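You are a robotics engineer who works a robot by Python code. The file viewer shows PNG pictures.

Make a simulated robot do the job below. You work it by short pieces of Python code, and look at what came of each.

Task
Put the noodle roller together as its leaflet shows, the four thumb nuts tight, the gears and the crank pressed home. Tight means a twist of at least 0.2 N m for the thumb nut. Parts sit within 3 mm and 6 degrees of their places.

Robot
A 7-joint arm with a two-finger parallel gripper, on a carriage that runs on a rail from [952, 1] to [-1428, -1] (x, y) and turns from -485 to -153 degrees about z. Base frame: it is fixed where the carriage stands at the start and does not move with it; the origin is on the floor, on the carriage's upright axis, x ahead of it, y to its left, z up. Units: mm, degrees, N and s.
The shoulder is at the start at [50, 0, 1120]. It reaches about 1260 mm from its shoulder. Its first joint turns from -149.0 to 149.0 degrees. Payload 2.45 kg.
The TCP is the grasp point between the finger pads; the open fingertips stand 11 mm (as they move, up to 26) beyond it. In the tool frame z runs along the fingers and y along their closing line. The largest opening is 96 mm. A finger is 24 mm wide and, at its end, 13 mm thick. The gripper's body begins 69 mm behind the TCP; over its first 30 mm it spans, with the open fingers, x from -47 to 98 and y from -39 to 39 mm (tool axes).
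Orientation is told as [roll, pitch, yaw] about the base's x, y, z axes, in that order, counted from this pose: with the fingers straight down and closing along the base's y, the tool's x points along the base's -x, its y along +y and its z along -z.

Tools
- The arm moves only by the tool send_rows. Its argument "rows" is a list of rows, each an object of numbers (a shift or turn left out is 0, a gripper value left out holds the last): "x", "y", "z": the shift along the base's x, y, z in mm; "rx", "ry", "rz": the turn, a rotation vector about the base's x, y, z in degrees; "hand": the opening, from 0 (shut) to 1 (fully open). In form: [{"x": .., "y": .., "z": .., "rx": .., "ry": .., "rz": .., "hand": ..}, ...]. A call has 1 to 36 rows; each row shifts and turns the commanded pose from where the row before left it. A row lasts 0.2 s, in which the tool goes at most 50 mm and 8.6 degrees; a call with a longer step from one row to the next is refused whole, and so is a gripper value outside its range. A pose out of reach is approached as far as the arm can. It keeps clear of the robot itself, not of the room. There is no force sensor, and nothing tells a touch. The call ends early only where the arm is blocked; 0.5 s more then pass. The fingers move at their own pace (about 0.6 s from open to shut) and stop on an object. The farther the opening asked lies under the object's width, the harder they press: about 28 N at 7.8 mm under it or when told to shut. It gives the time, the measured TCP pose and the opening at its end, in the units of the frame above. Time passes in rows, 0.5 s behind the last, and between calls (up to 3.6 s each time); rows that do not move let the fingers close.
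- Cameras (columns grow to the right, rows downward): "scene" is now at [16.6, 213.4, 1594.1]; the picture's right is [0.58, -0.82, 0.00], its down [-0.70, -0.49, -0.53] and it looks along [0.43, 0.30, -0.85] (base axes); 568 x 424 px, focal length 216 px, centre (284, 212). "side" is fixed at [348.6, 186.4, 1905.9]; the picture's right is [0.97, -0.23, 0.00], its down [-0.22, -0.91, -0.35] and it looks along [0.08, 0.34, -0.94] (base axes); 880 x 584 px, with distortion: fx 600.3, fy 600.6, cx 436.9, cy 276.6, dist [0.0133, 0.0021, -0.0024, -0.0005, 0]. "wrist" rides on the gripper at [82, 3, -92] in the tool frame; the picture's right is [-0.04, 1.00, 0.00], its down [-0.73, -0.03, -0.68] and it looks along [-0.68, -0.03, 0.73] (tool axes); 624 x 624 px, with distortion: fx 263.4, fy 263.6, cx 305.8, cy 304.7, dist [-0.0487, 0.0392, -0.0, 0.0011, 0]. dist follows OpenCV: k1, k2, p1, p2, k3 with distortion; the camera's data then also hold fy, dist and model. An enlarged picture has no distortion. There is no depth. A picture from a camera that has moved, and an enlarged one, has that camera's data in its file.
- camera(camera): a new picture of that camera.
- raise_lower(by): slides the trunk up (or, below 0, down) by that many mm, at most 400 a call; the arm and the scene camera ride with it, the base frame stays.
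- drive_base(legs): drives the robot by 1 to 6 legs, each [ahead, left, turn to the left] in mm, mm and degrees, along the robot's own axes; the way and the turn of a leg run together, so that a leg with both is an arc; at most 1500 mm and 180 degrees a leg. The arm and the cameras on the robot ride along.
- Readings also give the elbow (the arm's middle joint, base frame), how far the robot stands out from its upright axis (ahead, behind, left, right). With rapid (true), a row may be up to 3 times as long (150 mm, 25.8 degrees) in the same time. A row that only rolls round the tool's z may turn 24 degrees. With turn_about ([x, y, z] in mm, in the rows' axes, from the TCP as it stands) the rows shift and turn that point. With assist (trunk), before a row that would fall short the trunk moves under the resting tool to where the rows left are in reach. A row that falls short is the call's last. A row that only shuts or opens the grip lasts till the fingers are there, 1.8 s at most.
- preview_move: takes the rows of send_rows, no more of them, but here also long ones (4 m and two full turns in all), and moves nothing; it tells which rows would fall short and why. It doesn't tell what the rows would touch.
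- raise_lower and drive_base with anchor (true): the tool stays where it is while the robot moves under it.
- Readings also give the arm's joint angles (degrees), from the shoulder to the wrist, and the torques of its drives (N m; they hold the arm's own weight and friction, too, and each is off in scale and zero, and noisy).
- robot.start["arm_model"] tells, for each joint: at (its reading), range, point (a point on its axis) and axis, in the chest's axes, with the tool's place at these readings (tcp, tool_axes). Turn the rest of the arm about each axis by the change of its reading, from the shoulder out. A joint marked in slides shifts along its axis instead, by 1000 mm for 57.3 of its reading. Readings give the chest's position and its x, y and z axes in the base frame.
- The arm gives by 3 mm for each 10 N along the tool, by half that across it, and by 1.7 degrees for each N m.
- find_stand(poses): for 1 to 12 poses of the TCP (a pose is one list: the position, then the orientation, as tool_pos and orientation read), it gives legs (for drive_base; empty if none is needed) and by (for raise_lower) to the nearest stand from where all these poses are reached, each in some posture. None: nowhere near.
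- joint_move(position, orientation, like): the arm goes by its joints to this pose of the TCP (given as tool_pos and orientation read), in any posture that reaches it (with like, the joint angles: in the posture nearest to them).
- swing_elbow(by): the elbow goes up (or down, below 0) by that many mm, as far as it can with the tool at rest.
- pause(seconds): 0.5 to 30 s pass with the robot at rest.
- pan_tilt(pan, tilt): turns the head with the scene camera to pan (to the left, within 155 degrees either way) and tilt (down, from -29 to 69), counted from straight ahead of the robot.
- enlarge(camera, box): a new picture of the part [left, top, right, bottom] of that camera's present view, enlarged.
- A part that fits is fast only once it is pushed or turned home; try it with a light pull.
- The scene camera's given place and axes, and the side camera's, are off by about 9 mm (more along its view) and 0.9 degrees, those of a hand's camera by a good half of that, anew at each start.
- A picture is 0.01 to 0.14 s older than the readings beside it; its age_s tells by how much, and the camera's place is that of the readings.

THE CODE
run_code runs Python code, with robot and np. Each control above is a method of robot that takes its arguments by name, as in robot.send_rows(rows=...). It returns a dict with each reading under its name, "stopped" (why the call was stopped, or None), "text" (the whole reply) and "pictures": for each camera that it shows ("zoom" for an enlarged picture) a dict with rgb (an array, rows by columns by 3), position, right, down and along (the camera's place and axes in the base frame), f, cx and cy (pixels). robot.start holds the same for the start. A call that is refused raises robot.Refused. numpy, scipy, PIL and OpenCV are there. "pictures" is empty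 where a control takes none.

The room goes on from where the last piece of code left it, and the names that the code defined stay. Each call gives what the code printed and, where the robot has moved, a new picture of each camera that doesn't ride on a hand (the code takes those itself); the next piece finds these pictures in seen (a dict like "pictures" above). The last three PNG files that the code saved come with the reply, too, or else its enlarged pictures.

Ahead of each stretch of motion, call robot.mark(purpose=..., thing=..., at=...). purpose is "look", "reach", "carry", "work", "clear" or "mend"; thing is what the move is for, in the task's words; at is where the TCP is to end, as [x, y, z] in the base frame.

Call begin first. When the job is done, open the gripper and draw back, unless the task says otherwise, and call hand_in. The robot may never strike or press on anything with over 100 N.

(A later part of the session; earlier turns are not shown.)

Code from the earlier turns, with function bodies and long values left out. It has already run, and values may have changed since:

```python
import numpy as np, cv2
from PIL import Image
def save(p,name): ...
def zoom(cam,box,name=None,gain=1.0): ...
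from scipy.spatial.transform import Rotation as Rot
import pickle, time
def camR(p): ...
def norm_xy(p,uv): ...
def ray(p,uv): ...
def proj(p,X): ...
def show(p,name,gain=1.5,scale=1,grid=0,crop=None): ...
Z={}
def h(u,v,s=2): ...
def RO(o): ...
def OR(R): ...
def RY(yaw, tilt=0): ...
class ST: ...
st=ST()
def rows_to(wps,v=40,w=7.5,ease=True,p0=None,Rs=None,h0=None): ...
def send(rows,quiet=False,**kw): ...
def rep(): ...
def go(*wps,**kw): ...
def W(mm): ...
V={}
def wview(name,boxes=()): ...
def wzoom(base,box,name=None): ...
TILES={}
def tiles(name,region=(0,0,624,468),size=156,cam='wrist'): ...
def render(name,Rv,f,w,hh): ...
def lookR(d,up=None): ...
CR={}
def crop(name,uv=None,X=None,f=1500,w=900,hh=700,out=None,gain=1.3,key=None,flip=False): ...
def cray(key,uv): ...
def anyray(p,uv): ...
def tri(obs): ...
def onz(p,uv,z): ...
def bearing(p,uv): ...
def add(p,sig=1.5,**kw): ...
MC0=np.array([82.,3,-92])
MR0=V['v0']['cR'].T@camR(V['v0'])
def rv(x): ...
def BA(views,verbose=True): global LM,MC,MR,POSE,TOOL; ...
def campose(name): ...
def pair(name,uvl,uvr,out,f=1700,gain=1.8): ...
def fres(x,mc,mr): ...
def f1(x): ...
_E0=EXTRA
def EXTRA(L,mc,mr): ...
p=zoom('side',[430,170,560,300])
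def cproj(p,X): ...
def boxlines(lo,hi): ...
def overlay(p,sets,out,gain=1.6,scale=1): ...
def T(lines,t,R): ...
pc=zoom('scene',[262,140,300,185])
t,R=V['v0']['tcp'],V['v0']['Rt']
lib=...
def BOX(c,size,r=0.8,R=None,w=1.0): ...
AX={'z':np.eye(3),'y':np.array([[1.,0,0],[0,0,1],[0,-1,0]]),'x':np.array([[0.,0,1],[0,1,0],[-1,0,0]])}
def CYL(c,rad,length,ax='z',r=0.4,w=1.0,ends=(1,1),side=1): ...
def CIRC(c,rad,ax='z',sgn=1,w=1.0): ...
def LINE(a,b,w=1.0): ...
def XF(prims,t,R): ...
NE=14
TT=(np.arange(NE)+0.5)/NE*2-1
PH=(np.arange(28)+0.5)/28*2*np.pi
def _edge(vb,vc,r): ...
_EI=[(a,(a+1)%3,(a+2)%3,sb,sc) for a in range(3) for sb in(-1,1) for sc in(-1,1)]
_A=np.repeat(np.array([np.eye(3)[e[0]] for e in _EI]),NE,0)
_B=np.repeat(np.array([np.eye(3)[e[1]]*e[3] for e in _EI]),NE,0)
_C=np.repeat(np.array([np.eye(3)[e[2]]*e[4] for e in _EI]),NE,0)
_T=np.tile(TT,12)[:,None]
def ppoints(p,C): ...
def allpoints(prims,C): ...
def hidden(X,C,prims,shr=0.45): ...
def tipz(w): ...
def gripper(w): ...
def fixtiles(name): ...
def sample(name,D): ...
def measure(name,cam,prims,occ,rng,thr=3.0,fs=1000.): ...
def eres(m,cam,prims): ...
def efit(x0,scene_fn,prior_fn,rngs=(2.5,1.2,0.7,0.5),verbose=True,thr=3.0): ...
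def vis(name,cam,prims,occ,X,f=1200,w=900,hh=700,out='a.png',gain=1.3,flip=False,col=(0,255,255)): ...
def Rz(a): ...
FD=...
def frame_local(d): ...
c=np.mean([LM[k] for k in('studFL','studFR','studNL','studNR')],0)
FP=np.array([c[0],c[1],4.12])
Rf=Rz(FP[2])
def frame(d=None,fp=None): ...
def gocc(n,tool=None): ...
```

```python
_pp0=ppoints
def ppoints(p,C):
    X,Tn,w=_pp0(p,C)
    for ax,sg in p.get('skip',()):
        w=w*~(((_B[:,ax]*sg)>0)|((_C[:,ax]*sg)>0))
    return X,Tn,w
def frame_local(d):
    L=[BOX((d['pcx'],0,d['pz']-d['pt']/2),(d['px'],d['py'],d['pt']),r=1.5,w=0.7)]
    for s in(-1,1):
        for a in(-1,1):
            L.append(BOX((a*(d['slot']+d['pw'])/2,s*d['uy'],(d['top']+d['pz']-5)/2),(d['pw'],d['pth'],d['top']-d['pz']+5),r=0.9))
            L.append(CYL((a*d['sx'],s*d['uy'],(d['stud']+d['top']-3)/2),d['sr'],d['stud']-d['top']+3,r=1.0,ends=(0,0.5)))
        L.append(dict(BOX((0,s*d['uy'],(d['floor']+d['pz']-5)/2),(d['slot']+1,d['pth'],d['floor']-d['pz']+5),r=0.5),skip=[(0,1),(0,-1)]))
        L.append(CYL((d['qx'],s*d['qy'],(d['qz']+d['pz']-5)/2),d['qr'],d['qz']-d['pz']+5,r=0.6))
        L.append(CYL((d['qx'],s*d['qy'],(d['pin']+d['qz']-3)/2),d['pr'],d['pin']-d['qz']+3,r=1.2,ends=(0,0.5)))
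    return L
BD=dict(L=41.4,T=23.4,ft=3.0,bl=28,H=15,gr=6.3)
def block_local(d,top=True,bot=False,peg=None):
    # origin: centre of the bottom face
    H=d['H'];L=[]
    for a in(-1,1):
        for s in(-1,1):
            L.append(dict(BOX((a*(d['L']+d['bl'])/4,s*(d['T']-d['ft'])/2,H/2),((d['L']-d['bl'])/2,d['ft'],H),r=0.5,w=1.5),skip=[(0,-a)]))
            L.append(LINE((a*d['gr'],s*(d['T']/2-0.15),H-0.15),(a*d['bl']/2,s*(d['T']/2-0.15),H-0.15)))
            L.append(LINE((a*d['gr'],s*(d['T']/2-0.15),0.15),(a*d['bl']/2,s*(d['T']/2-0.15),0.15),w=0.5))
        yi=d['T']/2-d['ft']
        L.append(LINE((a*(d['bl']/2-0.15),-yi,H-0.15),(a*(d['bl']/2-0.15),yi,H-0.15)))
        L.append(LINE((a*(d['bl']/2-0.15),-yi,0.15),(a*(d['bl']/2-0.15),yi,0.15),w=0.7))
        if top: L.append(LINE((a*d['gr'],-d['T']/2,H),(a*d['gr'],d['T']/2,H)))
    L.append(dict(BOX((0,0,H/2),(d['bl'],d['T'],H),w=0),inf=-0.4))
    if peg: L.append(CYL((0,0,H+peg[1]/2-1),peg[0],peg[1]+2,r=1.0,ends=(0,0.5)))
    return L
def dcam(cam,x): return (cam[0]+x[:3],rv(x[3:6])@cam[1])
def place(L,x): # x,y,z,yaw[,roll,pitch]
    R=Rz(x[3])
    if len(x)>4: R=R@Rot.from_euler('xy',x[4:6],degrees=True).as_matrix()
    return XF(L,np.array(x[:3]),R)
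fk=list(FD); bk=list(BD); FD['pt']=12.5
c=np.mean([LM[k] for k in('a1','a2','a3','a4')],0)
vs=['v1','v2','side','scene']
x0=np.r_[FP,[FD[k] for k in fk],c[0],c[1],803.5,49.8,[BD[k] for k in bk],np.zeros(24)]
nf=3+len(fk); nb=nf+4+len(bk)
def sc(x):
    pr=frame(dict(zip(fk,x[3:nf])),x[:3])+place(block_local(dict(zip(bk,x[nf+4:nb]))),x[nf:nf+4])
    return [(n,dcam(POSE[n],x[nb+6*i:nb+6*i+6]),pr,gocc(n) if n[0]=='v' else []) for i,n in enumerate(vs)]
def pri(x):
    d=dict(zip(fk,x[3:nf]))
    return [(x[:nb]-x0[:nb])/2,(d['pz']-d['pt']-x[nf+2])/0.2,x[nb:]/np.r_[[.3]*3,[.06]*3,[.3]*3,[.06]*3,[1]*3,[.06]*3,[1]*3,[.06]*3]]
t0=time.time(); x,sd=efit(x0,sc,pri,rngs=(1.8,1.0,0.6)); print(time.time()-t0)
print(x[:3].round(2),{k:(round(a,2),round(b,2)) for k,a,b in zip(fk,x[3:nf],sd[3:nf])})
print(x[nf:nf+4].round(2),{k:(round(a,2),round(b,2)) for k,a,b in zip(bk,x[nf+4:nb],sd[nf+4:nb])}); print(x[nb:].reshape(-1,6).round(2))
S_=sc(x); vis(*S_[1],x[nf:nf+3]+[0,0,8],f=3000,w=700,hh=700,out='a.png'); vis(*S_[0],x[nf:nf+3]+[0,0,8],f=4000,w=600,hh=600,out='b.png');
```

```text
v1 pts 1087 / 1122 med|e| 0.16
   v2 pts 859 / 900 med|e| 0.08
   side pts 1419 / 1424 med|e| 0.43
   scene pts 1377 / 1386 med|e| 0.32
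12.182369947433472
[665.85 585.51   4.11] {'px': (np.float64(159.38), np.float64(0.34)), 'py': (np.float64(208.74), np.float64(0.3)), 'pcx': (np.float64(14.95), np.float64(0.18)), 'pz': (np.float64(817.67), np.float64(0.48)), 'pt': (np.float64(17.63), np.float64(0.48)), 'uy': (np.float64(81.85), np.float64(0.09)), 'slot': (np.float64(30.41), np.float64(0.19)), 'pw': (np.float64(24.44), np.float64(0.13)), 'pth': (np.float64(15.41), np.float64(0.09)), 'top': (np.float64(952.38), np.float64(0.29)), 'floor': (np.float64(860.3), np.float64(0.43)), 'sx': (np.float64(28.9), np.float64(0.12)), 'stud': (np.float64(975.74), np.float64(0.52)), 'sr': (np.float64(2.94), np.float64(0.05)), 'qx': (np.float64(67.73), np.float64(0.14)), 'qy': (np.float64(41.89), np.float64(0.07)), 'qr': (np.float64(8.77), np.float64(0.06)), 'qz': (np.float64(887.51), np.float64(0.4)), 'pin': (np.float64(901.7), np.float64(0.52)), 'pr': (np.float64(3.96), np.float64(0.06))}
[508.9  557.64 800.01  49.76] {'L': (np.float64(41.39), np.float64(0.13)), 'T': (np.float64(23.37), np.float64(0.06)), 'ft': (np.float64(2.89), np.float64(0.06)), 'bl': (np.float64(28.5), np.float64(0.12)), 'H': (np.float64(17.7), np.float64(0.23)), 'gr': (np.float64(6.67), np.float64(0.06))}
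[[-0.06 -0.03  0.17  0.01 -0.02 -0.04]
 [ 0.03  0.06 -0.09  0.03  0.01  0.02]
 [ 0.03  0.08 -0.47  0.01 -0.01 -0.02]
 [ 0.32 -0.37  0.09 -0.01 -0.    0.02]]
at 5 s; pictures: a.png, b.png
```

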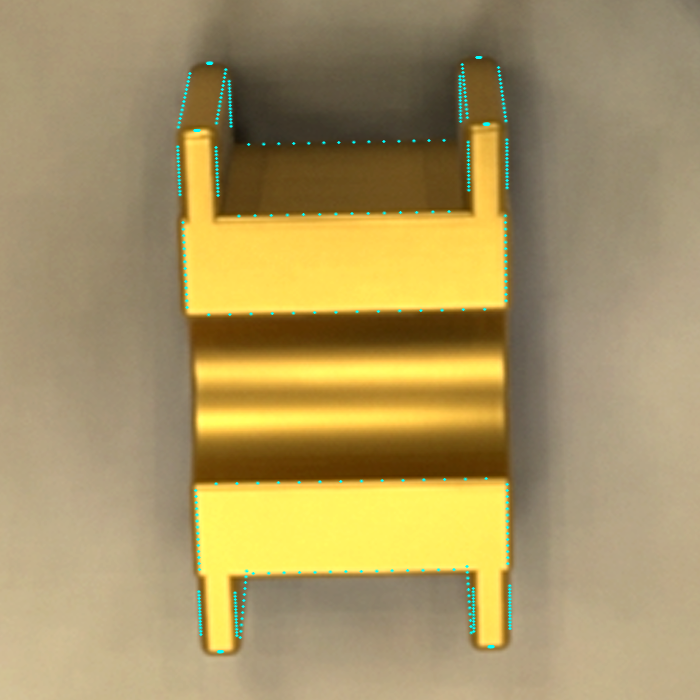

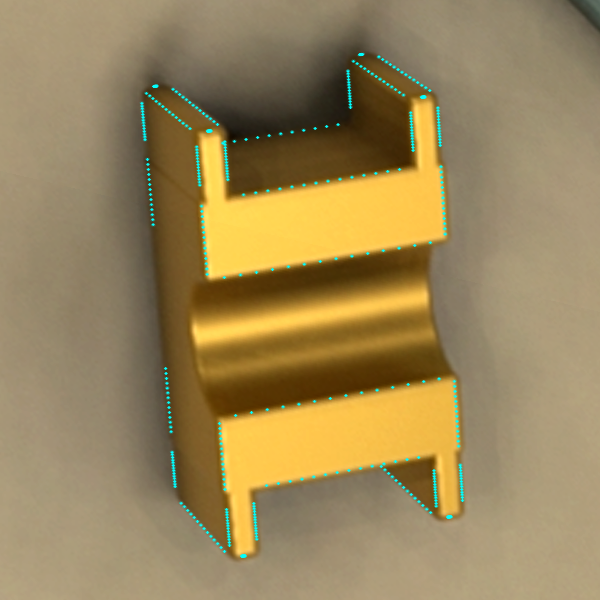

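```python
FP=x[:3].copy(); FD=dict(zip(fk,map(float,x[3:nf]))); FD['pt']=13; BD=dict(zip(bk,map(float,x[nf+4:nb]))); LB1=x[nf:nf+4].copy()
for i,n in enumerate(vs): POSE[n]=dcam(POSE[n],x[nb+6*i:nb+6*i+6])
def tool_of(cam):
    R=cam[1]@MR.T; return cam[0]-R@MC,R
for n in('v1','v2'): TOOL[n]=tool_of(POSE[n])
def prior_tool(n):
    p=V[n]; R=Rot.from_matrix([p['Rt'],camR(p)@MR0.T]).mean(weights=[2,1]).as_matrix()
    return (2*p['tcp']+(p['position']-R@MC0))/3,R
def cam_of(tool): return tool[0]+tool[1]@MC,tool[1]@MR
def shot(name,region=(0,0,624,468),size=156):
    wview(name); tiles(name,region,size); fixtiles(name); TOOL[name]=prior_tool(name); POSE[name]=cam_of(TOOL[name]); return V[name]
go(([510.0,556.1,860],RY(49.8),W(40)),([510.0,556.1,831.5],None,None,20),v=30)
p=shot('v3'); show(p,'a.png',1.3,1.5)
```

```text
t 6.2 pos [508.5, 556.3, 830.4] ori [-0.1, 0.2, 49.9] w 40.2 | err [-1.5  0.2 -1.1] [-0.22  0.05  0.1 ] | q [-50.6, 84.3, 6.5, 8.8, -0.1, -84.4, 0.7] tq [1.74, 25.85, -2.53, -2.78, -0.26, 0.05, -0.1] chest z 1119.5
at 6 s; pictures: scene, side, a.png
```

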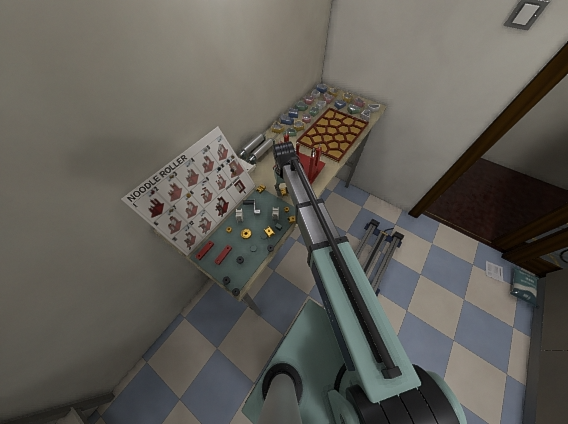

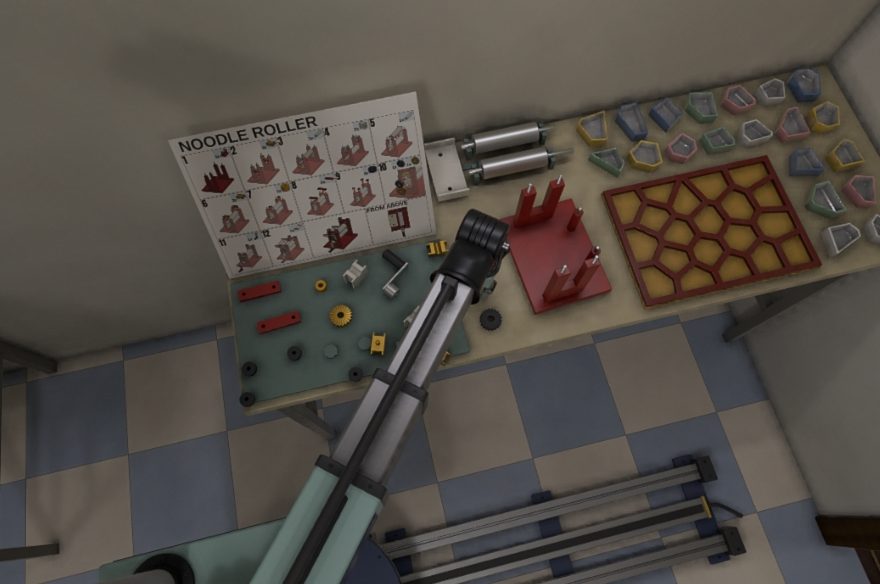

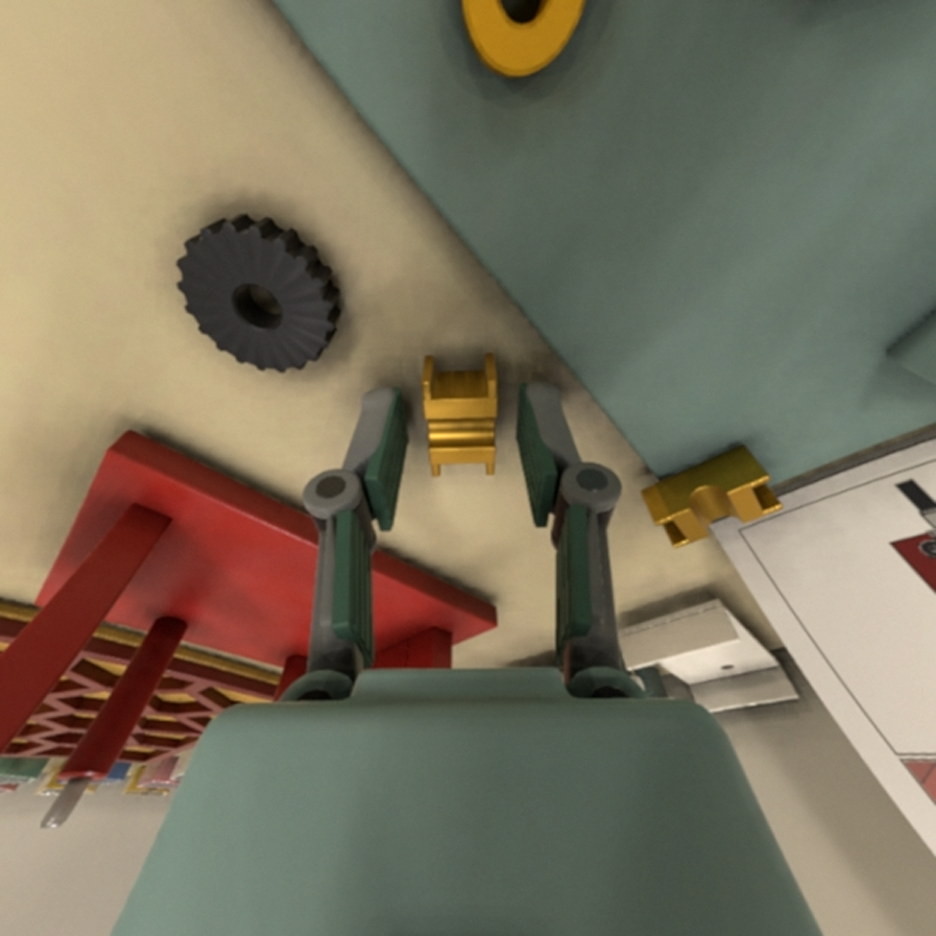

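```python
def dtool(tool,x): return (tool[0]+x[:3],rv(x[3:6])@tool[1])
def locate(name,prims,extra_occ=(),rngs=(3,1.5,0.8,0.5),sp=0.8,sr=0.12):
    """camera/tool pose of a view against known things"""
    t0=prior_tool(name)
    def sc(x):
        tl=dtool(t0,x); return [(name,cam_of(tl),prims,gocc(name,tl)+list(extra_occ))]
    x,sd=efit(np.zeros(6),sc,lambda x:[x[:3]/sp,x[3:]/sr],rngs=rngs)
    TOOL[name]=dtool(t0,x); POSE[name]=cam_of(TOOL[name]); p=V[name]
    print(name,'tcp',TOOL[name][0].round(2),OR(TOOL[name][1]).round(2),'vs prior',x.round(2),'sd',sd.round(2),'vs cmd',(TOOL[name][0]-p['cp']).round(2),np.degrees(Rot.from_matrix(TOOL[name][1]@p['cR'].T).as_rotvec()).round(2))
    return TOOL[name]
def intool(tool,X): return tool[1].T@(np.array(X[:3])-tool[0])
pr=frame()+place(block_local(BD),LB1)
tl=locate('v3',pr); print(intool(tl,LB1))
vis('v3',POSE['v3'],pr,gocc('v3'),(560,560,815),f=900,w=1100,hh=800,out='a.png');
```

```text
v3 pts 534 / 540 med|e| 0.10
v3 tcp [508.58 557.25 831.35] [-0.12  0.14 49.84] vs prior [ 0.48  0.26  0.95  0.01 -0.07 -0.06] sd [0.08 0.09 0.16 0.08 0.07 0.03] vs cmd [-1.42  1.15 -0.15] [-0.19  0.    0.04]
[-0.58019004  0.07637968 31.33775939]
at 6 s; pictures: a.png
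```

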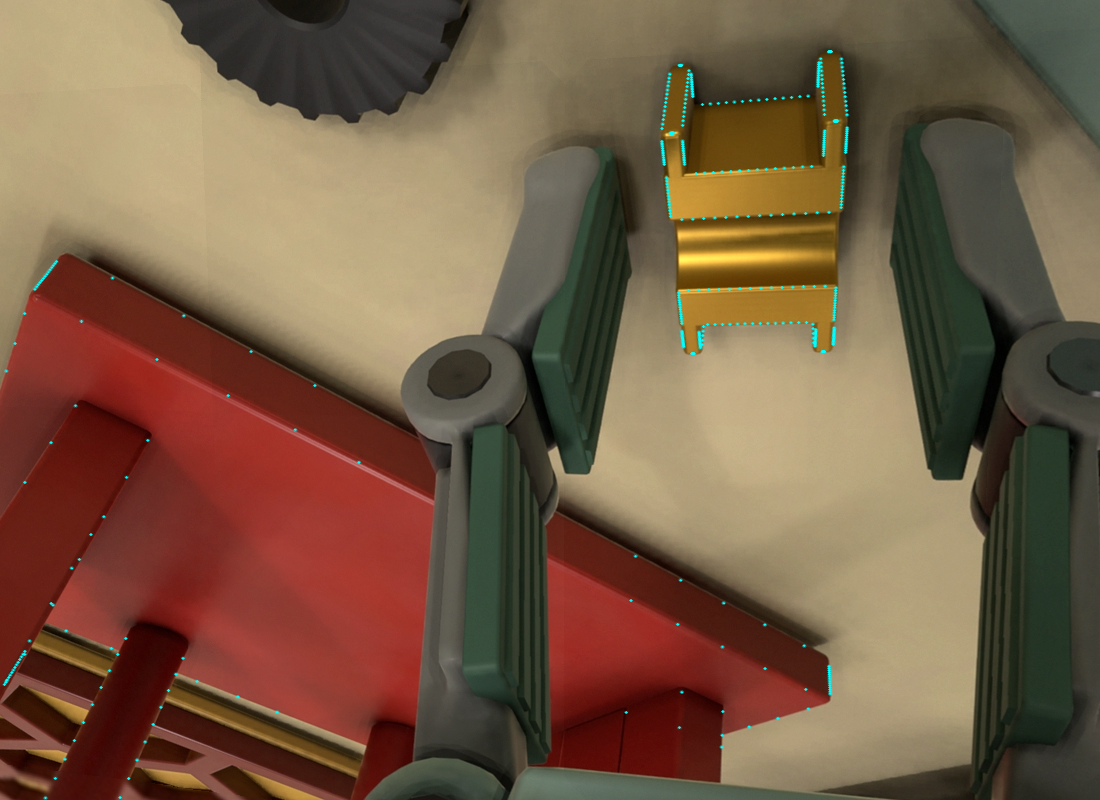

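```python
OFF=np.array([-1.35,1.2,0])
def FW(x,y,z): return np.array([FP[0],FP[1],0])+Rz(FP[2])@np.array([x,y,z],float)
def grip(hand,n=1):
    return send([dict(hand=float(hand))]*n)
grip(0)
tgt=FW(-0.6,-FD['uy'],990)-OFF
robot.mark(purpose='carry',thing='lower bearing block',at=list(map(float,FW(0,-FD['uy'],892))))
go(([510,556,880],None,None,30),([540,540,1005],RY(30),None),([610,515,1025],RY(10),None),([tgt[0]-6,tgt[1],1020],RY(FP[2]),None),(tgt,None,None,20))
p=shot('v4'); show(p,'a.png',1.3,1.5)
```

```text
t 7.0 pos [508.6, 556.2, 830.3] ori [-0.1, 0.2, 49.9] w 24.0 | err [-1.4  0.1 -1.2] [-0.22  0.05  0.1 ] | q [-50.6, 84.3, 6.5, 8.8, -0.1, -84.4, 0.7] tq [1.83, 26.51, -2.76, -2.49, -0.16, -0.09, -0.14] chest z 1119.5
t 9.9 pos [671.5, 503.7, 991.0] ori [-0.3, 0.0, 4.3] w 24.0 | err [-1.   1.1  1. ] [-0.3  -0.02  0.19] | q [-39.0, 96.2, 8.8, 11.0, -0.2, -96.3, 34.7] tq [2.37, 30.05, 3.49, 2.93, -0.19, 0.04, -0.17] chest z 1119.5
at 10 s; pictures: scene, side, a.png
```

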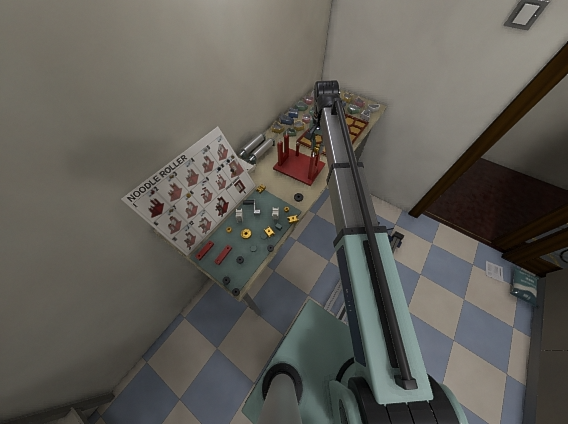

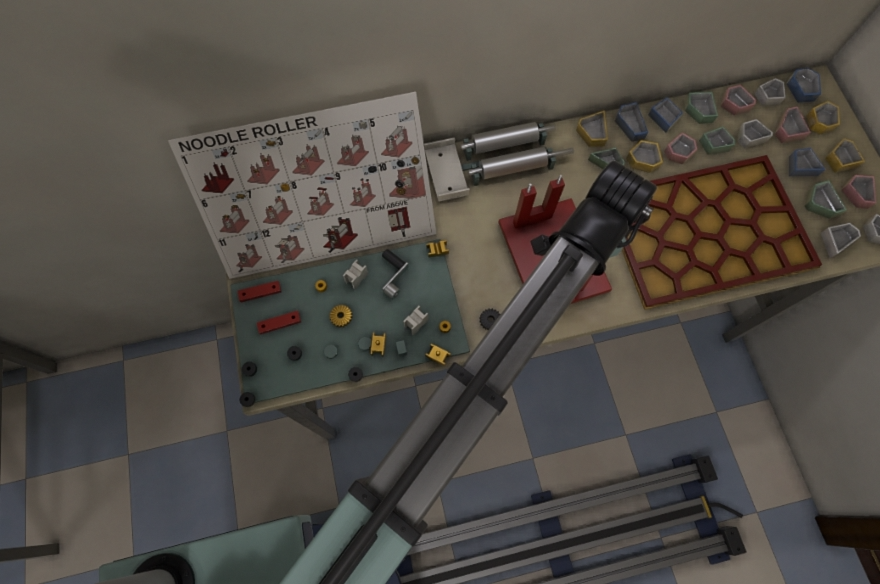

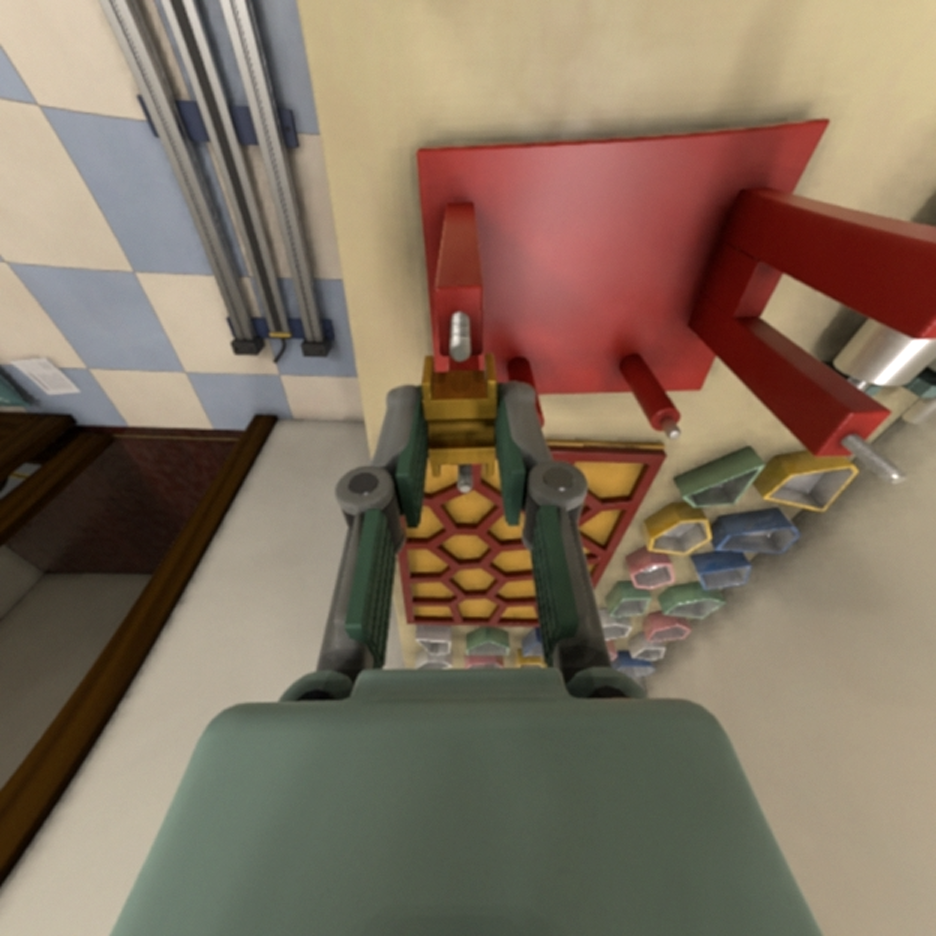

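```python
def toF(X): return Rz(FP[2]).T@(np.array(X[:3])-[FP[0],FP[1],0])
def held(tool,hp):  # hp: (t,R) of the part in the tool frame
    return tool[0]+tool[1]@hp[0],tool[1]@hp[1]
def relfit(name,static,part,hp,sh=(1,0.3,1,0.3,0.7,0.3),rngs=(2.5,1.3,0.7,0.45),sp=0.8,sr=0.12,verbose=True):
    t0=prior_tool(name)
    def un(x): return dtool(t0,x[:6]),dtool(hp,x[6:])
    def sc(x):
        tl,h_=un(x); return [(name,cam_of(tl),static+XF(part,*held(tl,h_)),gocc(name,tl))]
    x,sd=efit(np.zeros(12),sc,lambda x:[x[:3]/sp,x[3:6]/sr,x[6:]/np.array(sh)],rngs=rngs)
    tl,h_=un(x); TOOL[name]=tl; POSE[name]=cam_of(tl); p=V[name]; t,R=held(tl,h_)
    print(name,'tcp',tl[0].round(2),OR(tl[1]).round(2),'vs prior',x[:6].round(2),'vs cmd',(tl[0]-p['cp']).round(2),np.degrees(Rot.from_matrix(tl[1]@p['cR'].T).as_rotvec()).round(2))
    print('  in hand',h_[0].round(2),'change',x[6:].round(2),'sd',sd.round(2))
    print('  part in frame',toF(t).round(2),Rot.from_matrix(Rz(FP[2]).T@R).as_euler('xyz',degrees=True).round(2))
    st.scene=sc(x)[0]
    return tl,h_
tl3=TOOL['v3']; HP=(intool(tl3,LB1),tl3[1].T@Rz(LB1[3]))
tl,HP=relfit('v4',frame(),block_local(BD),HP)
vis(*st.scene,held(tl,HP)[0],f=2000,w=700,hh=900,out='a.png');
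vis(*st.scene,FW(0,20,880),f=650,w=1000,hh=800,out='b.png');
```

```text
v4 pts 903 / 962 med|e| 0.08
v4 tcp [671.95 503.39 990.28] [-0.23 -0.08  4.32] vs prior [ 0.12 -0.51 -0.35  0.08 -0.08 -0.01] vs cmd [-0.51  0.76  0.28] [-0.22 -0.09  0.21]
  in hand [-0.59  0.04 31.  ] change [-0.01 -0.03 -0.34 -0.1  -0.18 -0.13] sd [0.13 0.05 0.15 0.04 0.04 0.04 0.21 0.06 0.23 0.22 0.29 0.12]
  part in frame [  0.84 -82.43 959.29] [-0.   -0.4   0.25]
at 10 s; pictures: a.png, b.png
```

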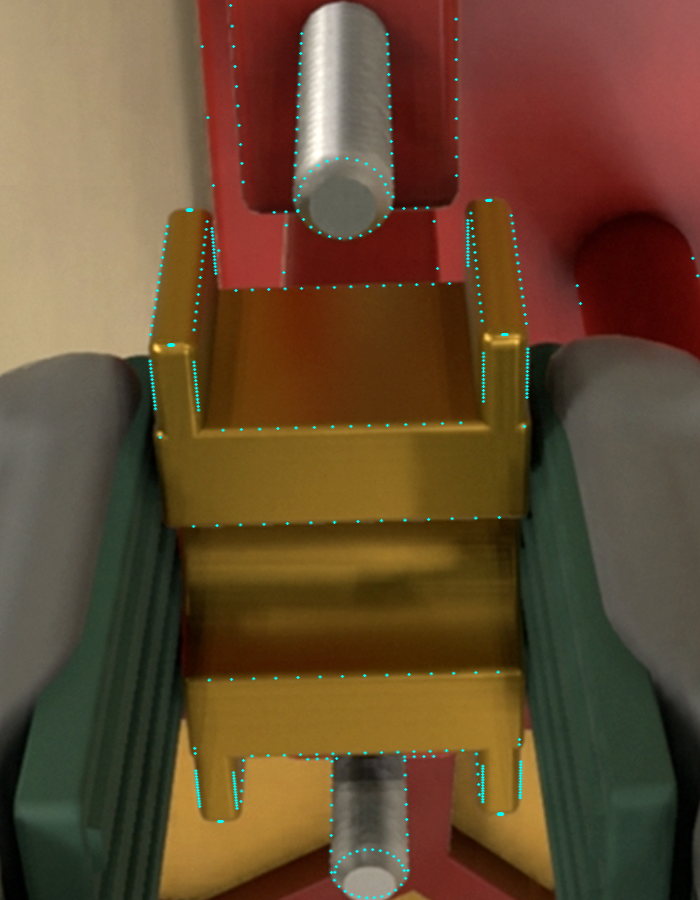

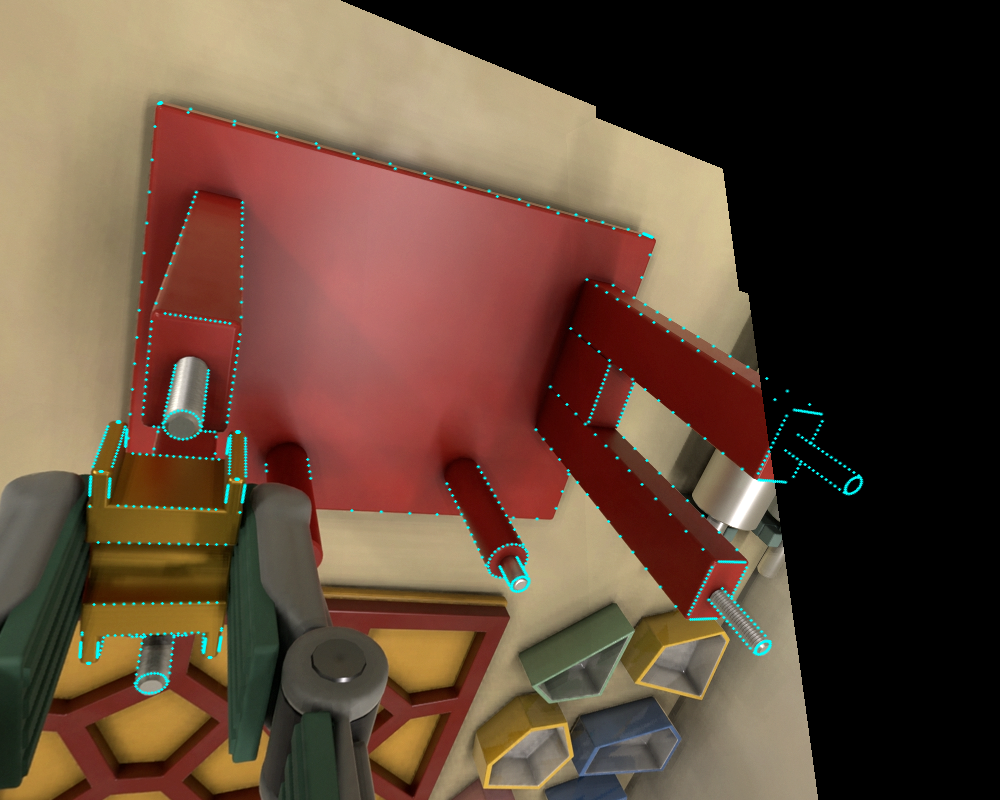

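```python
def correct(tl,hp,tgtF,RF=None,dz=None):
    """commanded pose that brings the held part to tgtF (frame coords) with rotation RF (frame axes)"""
    t,R=held(tl,hp); Rw=Rz(FP[2])@(np.eye(3) if RF is None else RF); dR=Rw@R.T
    Rn=dR@tl[1]; pn=FW(*tgtF)-Rn@hp[0]
    return st.p+(pn-tl[0]),dR@st.R
p1,R1=correct(tl,HP,(0,-FD['uy'],955.5))
go((p1,R1,None,10),(p1+[0,0,-11],None,None,5),ease=False)
shot('v5',(150,60,624,400)); tl,HP=relfit('v5',frame(),block_local(BD),HP,sh=(.5,.2,.5,.2,.5,.2))
vis(*st.scene,held(tl,HP)[0],f=2000,w=600,hh=700,out='a.png');
```

```text
t 10.8 pos [672.2, 503.4, 974.9] ori [0.3, 0.3, 4.0] w 24.0 | err [ 0.4  0.2 -0.3] [ 0.31 -0.08  0.14] | q [-38.9, 95.1, 8.8, 10.9, 0.3, -95.1, 35.0] tq [2.62, 29.88, 2.41, 1.94, -0.33, -0.05, -0.17] chest z 1119.5
   v5 pts 890 / 943 med|e| 0.08
v5 tcp [671.37 503.25 975.32] [0.3  0.18 3.88] vs prior [-0.63 -0.54  0.23 -0.01 -0.12 -0.08] vs cmd [-0.42  0.08  0.1 ] [ 0.32 -0.2   0.02]
  in hand [-0.51  0.1  30.88] change [ 0.08  0.06 -0.12 -0.05 -0.05  0.01] sd [0.14 0.04 0.15 0.04 0.05 0.04 0.19 0.05 0.21 0.17 0.26 0.11]
  part in frame [  0.03 -82.18 944.44] [ 0.57 -0.19 -0.2 ]
at 11 s; pictures: scene, side, a.png
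```

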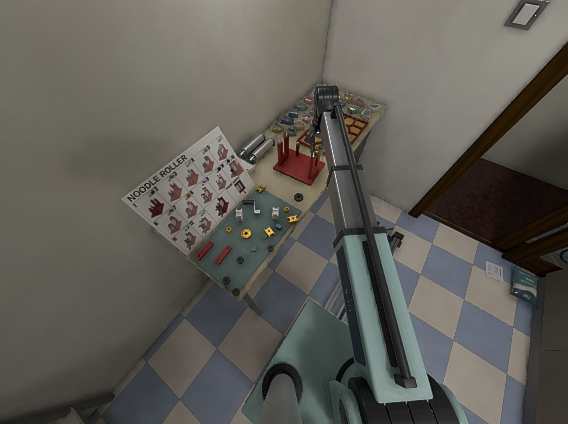

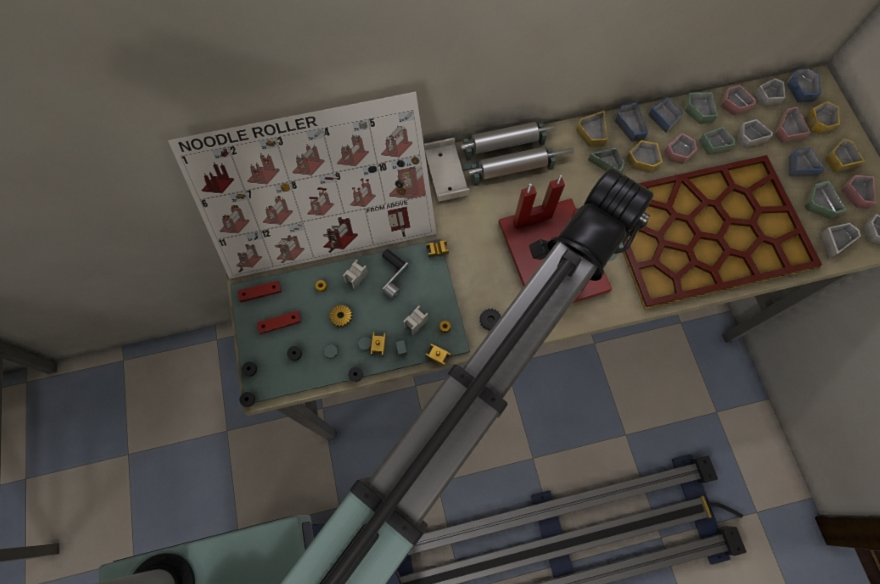

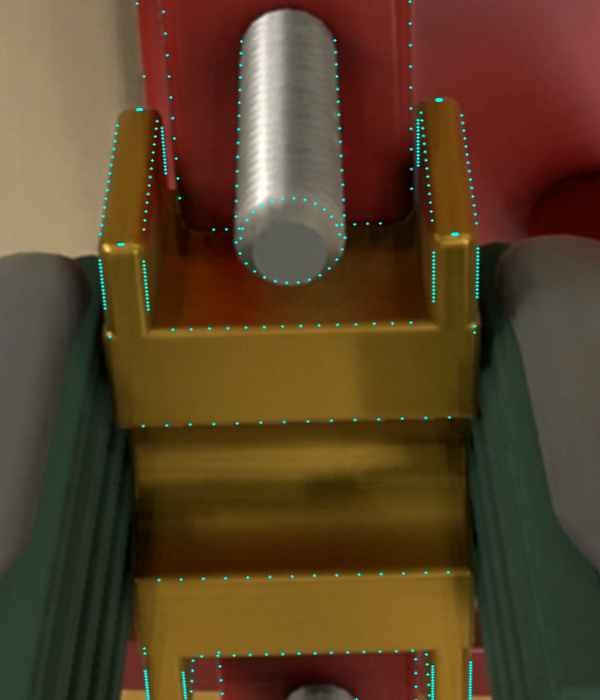

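```python
def dz(d,v=15,side=(0,0),**kw): return go((st.p+[side[0],side[1],d],None,None),v=v,**kw)
dz(-72,v=20,side=(0,0.2))
shot('v6',(150,60,624,400)); tl,HP=relfit('v6',frame(),block_local(BD),HP,sh=(.5,.2,.5,.2,.5,.2))
show(V['v6'],'a.png',1.3,1.3)
```

```text
t 12.3 pos [672.2, 504.4, 903.4] ori [0.2, 0.4, 3.8] w 24.0 | err [0.4 1.  0.2] [ 0.2   0.01 -0.06] | q [-38.9, 90.0, 8.7, 10.8, 0.3, -90.0, 35.1] tq [1.32, 29.78, 0.18, 0.06, -0.28, 0.11, -0.11] chest z 1119.5
   v6 pts 362 / 395 med|e| 0.08
v6 tcp [671.97 503.9  902.84] [0.24 0.29 3.86] vs prior [ 0.07 -0.97 -0.35  0.02 -0.06  0.03] vs cmd [ 0.18  0.53 -0.37] [ 0.24 -0.09  0.  ]
  in hand [-0.35 -0.03 30.69] change [ 0.16 -0.14 -0.19  0.01  0.06 -0.02] sd [0.18 0.05 0.15 0.04 0.07 0.05 0.21 0.08 0.36 0.19 0.46 0.19]
  part in frame [  0.46 -81.75 872.16] [ 0.5  -0.01 -0.19]
at 12 s; pictures: scene, side, a.png
```

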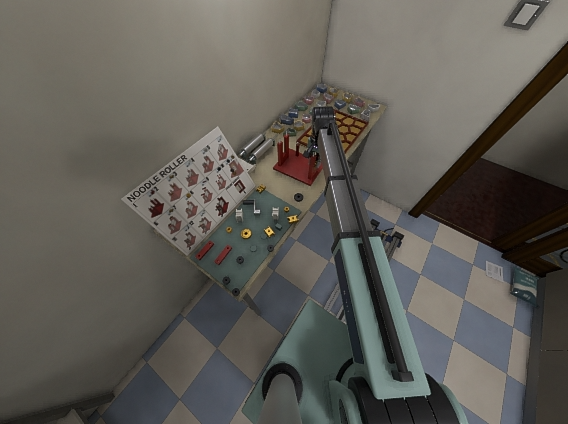

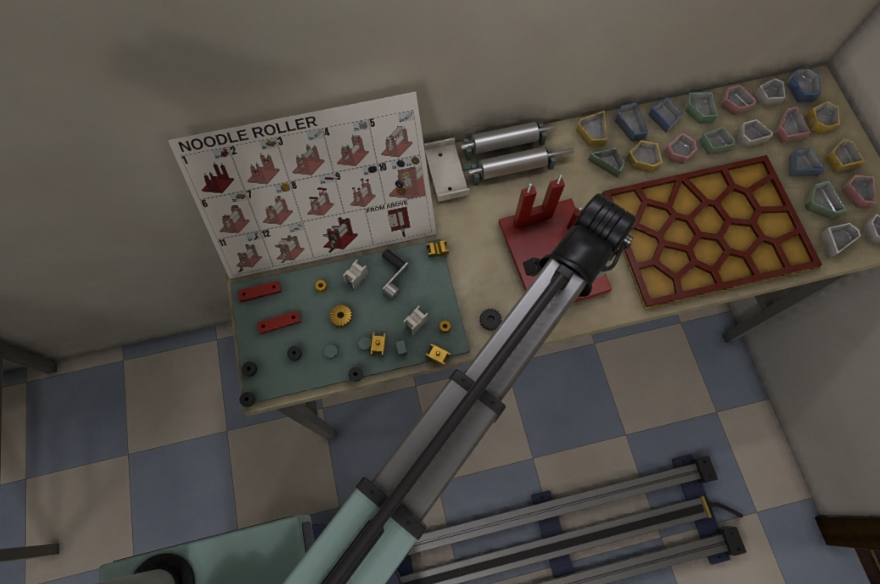

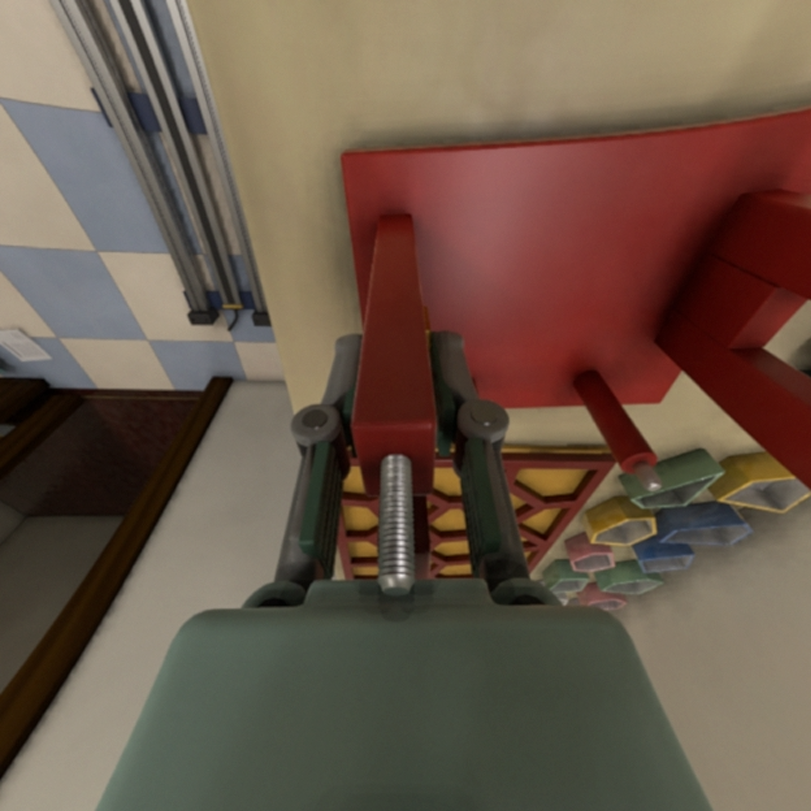

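```python
r=dz(-6,v=6,side=(-0.3,0))
if abs(r['joint torques'][1]-29.8)<2.0 and abs(r['tool_pos'][2]-st.p[2])<1.6:
    r=dz(-5.8,v=6)
shot('v7',(150,60,624,400)); locate('v7',frame());
show(V['v7'],'a.png',1.3,1.0)
```

```text
t 13.0 pos [670.9, 501.8, 898.3] ori [0.2, 0.4, 3.8] w 24.0 | err [-0.6 -1.6  1.1] [ 0.2   0.01 -0.06] | q [-38.9, 89.5, 8.7, 10.8, 0.3, -89.6, 35.1] tq [1.65, 29.4, 0.22, -0.26, -0.28, 0.01, -0.12] chest z 1119.5
t 13.6 pos [671.4, 501.9, 898.1] ori [0.2, -0.1, 3.8] w 24.0 | err [-0.1 -1.5  6.7] [ 0.23 -0.48 -0.06] | q [-39.0, 89.5, 8.7, 10.8, 0.2, -89.2, 35.1] tq [-0.97, 18.84, -0.19, -0.46, 0.27, -0.3, -0.13] chest z 1120.7
   v7 pts 271 / 296 med|e| 0.10
v7 tcp [671.64 503.72 897.16] [ 0.36 -0.15  3.83] vs prior [ 0.78  0.84 -0.33  0.12 -0.03  0.02] sd [0.2  0.06 0.17 0.05 0.07 0.05] vs cmd [0.15 0.36 5.74] [ 0.4  -0.53 -0.03]
at 14 s; pictures: scene, side, a.png
```

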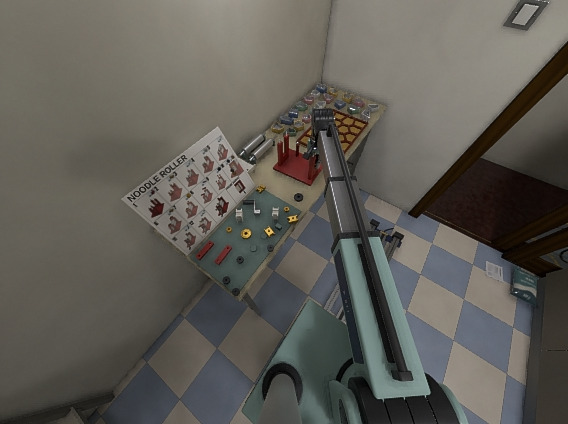

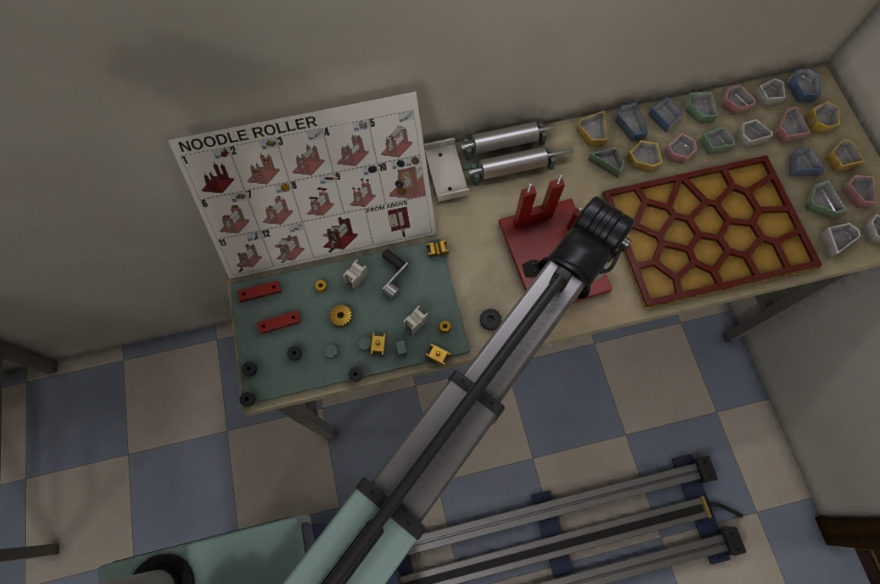

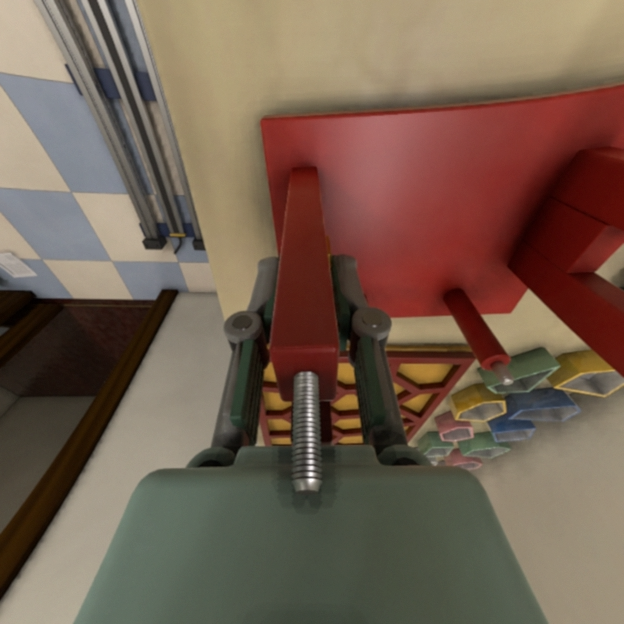

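```python
robot.mark(purpose='clear',thing='lower bearing block',at=list(map(float,FW(0,-FD['uy'],1010))))
send([dict(z=6.2),dict(hand=W(36)),dict(hand=W(36))])
c=np.mean([LM[k] for k in('b1','b2','b3','b4')],0)
def partfit(model,x0,views,occ=(),sig=None,rngs=(3,1.5,0.8,0.5),slack=0.3):
    x0=np.array(x0,float); n=len(x0); sig=np.array(sig if sig is not None else [3]*n,float)
    def sc(x): return [(v,(POSE[v][0]+x[n+3*i:n+3*i+3],POSE[v][1]),model(x[:n]),(gocc(v) if v in TOOL else [])+list(occ)) for i,v in enumerate(views)]
    sl=np.repeat([slack if v in TOOL else (0.7 if v=='side' else 1.0) for v in views],3)
    x,sd=efit(np.r_[x0,np.zeros(3*len(views))],sc,lambda x:[(x[:n]-x0)/sig,x[n:]/sl],rngs=rngs)
    print('fit',x[:n].round(2),'sd',sd[:n].round(2),'slack',x[n:].round(1)); st.scenes=sc(x); return x[:n]
LB2=partfit(lambda x:place(block_local(BD),x),[c[0],c[1],c[2]-17.7,-3.5,0,0],['v1','v2','v3','side'])
def multi(X,f,out='a.png',w=450,hh=400,gain=1.4,scenes=None):
    ims=[]
    for s_ in (scenes or st.scenes):
        d=np.linalg.norm(s_[1][0]-np.array(X[:3])); ims.append(vis(*s_,X[:3],f=f*d,w=w,hh=hh,out=None,gain=gain))
    if len(ims)==4: im=np.vstack([np.hstack(ims[:2]),np.hstack(ims[2:])])
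    else: im=np.hstack(ims)
    Image.fromarray(im).save(out)
multi(LB2[:3]+[0,0,9],7)
```

```text
t 14.6 pos [671.2, 503.8, 897.6] ori [-0.1, 0.3, 3.7] w 35.7 | err [-0.3  0.4 -0. ] [-0.09 -0.1  -0.16] | q [-39.0, 89.6, 8.7, 10.8, 0.2, -89.8, 35.2] tq [1.65, 29.46, -0.01, 0.19, -0.33, -0.08, -0.11] chest z 1119.8
   v1 pts 470 / 471 med|e| 0.11
   v2 pts 419 / 420 med|e| 0.12
   v3 pts 384 / 392 med|e| 0.13
   side pts 485 / 485 med|e| 0.10
fit [458.39 650.29 808.77  -2.25   0.45   0.07] sd [0.17 0.23 0.25 0.1  0.16 0.14] slack [ 0.  -0.1 -0.  -0.  -0.1 -0.2 -0.   0.2  0.2  0.  -0.2 -0.1]
at 15 s; pictures: scene, side, a.png
```

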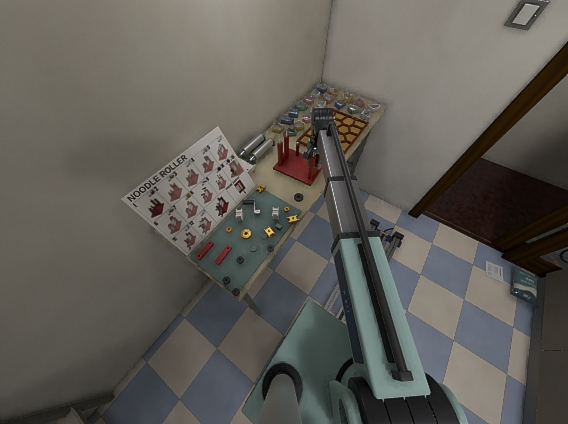

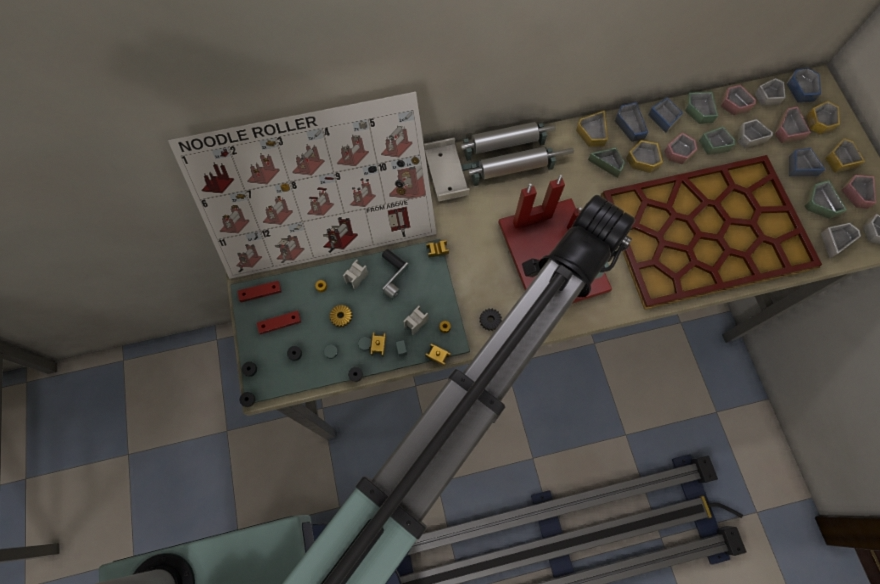

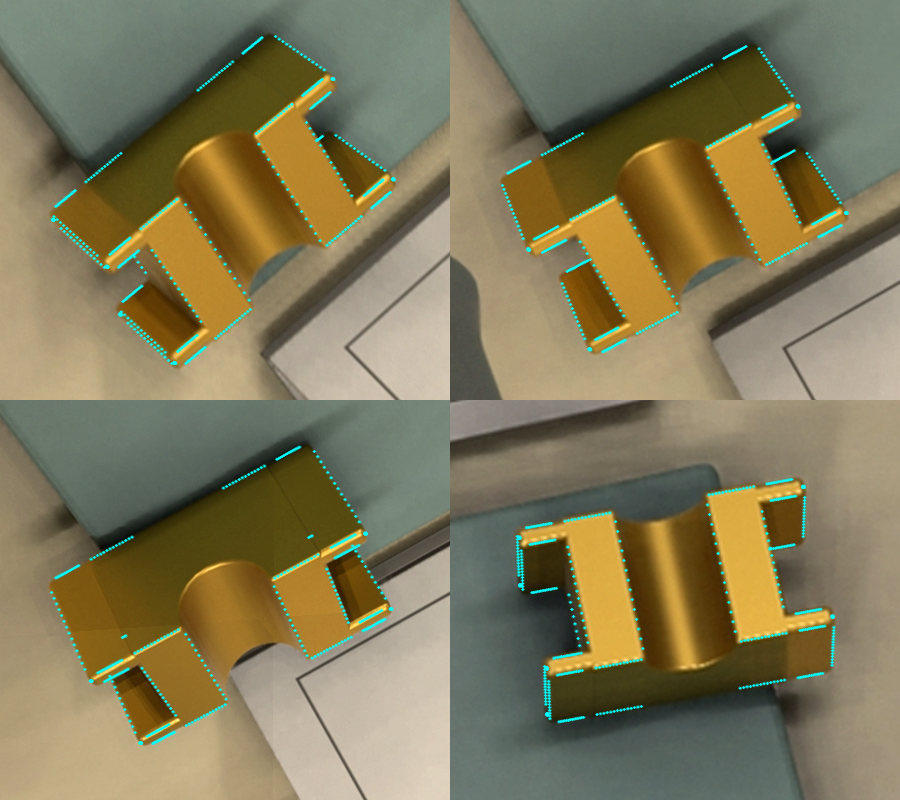

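```python
OFF=np.array([-0.7,0.8,0])
g=np.array([LB2[0],LB2[1],LB2[2]+35.5])-OFF
robot.mark(purpose='reach',thing='second lower bearing block',at=list(map(float,g)))
p0=st.p.copy()
go((p0+[0,0,105],None,None,30),(p0+[-25,10,120],None,None),([520,610,985],RY(LB2[3]),W(37)),(g+[0,0,45],None,None),(g,None,None,20))
shot('v8'); 
NB1=place(block_local(BD),np.r_[FW(0,-FD['uy'],FD['floor']),FP[2]])
tl=locate('v8',frame()+place(block_local(BD),LB2)); print(intool(tl,LB2))
vis('v8',POSE['v8'],frame()+NB1+place(block_local(BD),LB2),gocc('v8'),(560,600,830),f=700,w=1000,hh=700,out='a.png');
```

```text
t 18.1 pos [458.3, 650.7, 843.4] ori [-0.4, 0.0, -2.5] w 36.7 | err [-0.8  1.2 -0.9] [-0.4   0.02 -0.25] | q [-57.9, 85.6, 8.0, 9.9, -0.2, -85.7, 60.5] tq [1.36, 28.07, -2.13, -2.64, -0.27, -0.01, -0.16] chest z 1119.8
   v8 pts 450 / 461 med|e| 0.10
v8 tcp [459.4  651.16 843.98] [-0.3  -0.04 -2.49] vs prior [ 0.44 -0.14  0.87  0.02 -0.03  0.01] sd [0.15 0.05 0.2  0.09 0.09 0.04] vs cmd [ 0.32  1.67 -0.28] [-0.3  -0.03 -0.24]
[ 1.00371104 -0.7341036  35.22044162]
at 18 s; pictures: scene, side, a.png
```

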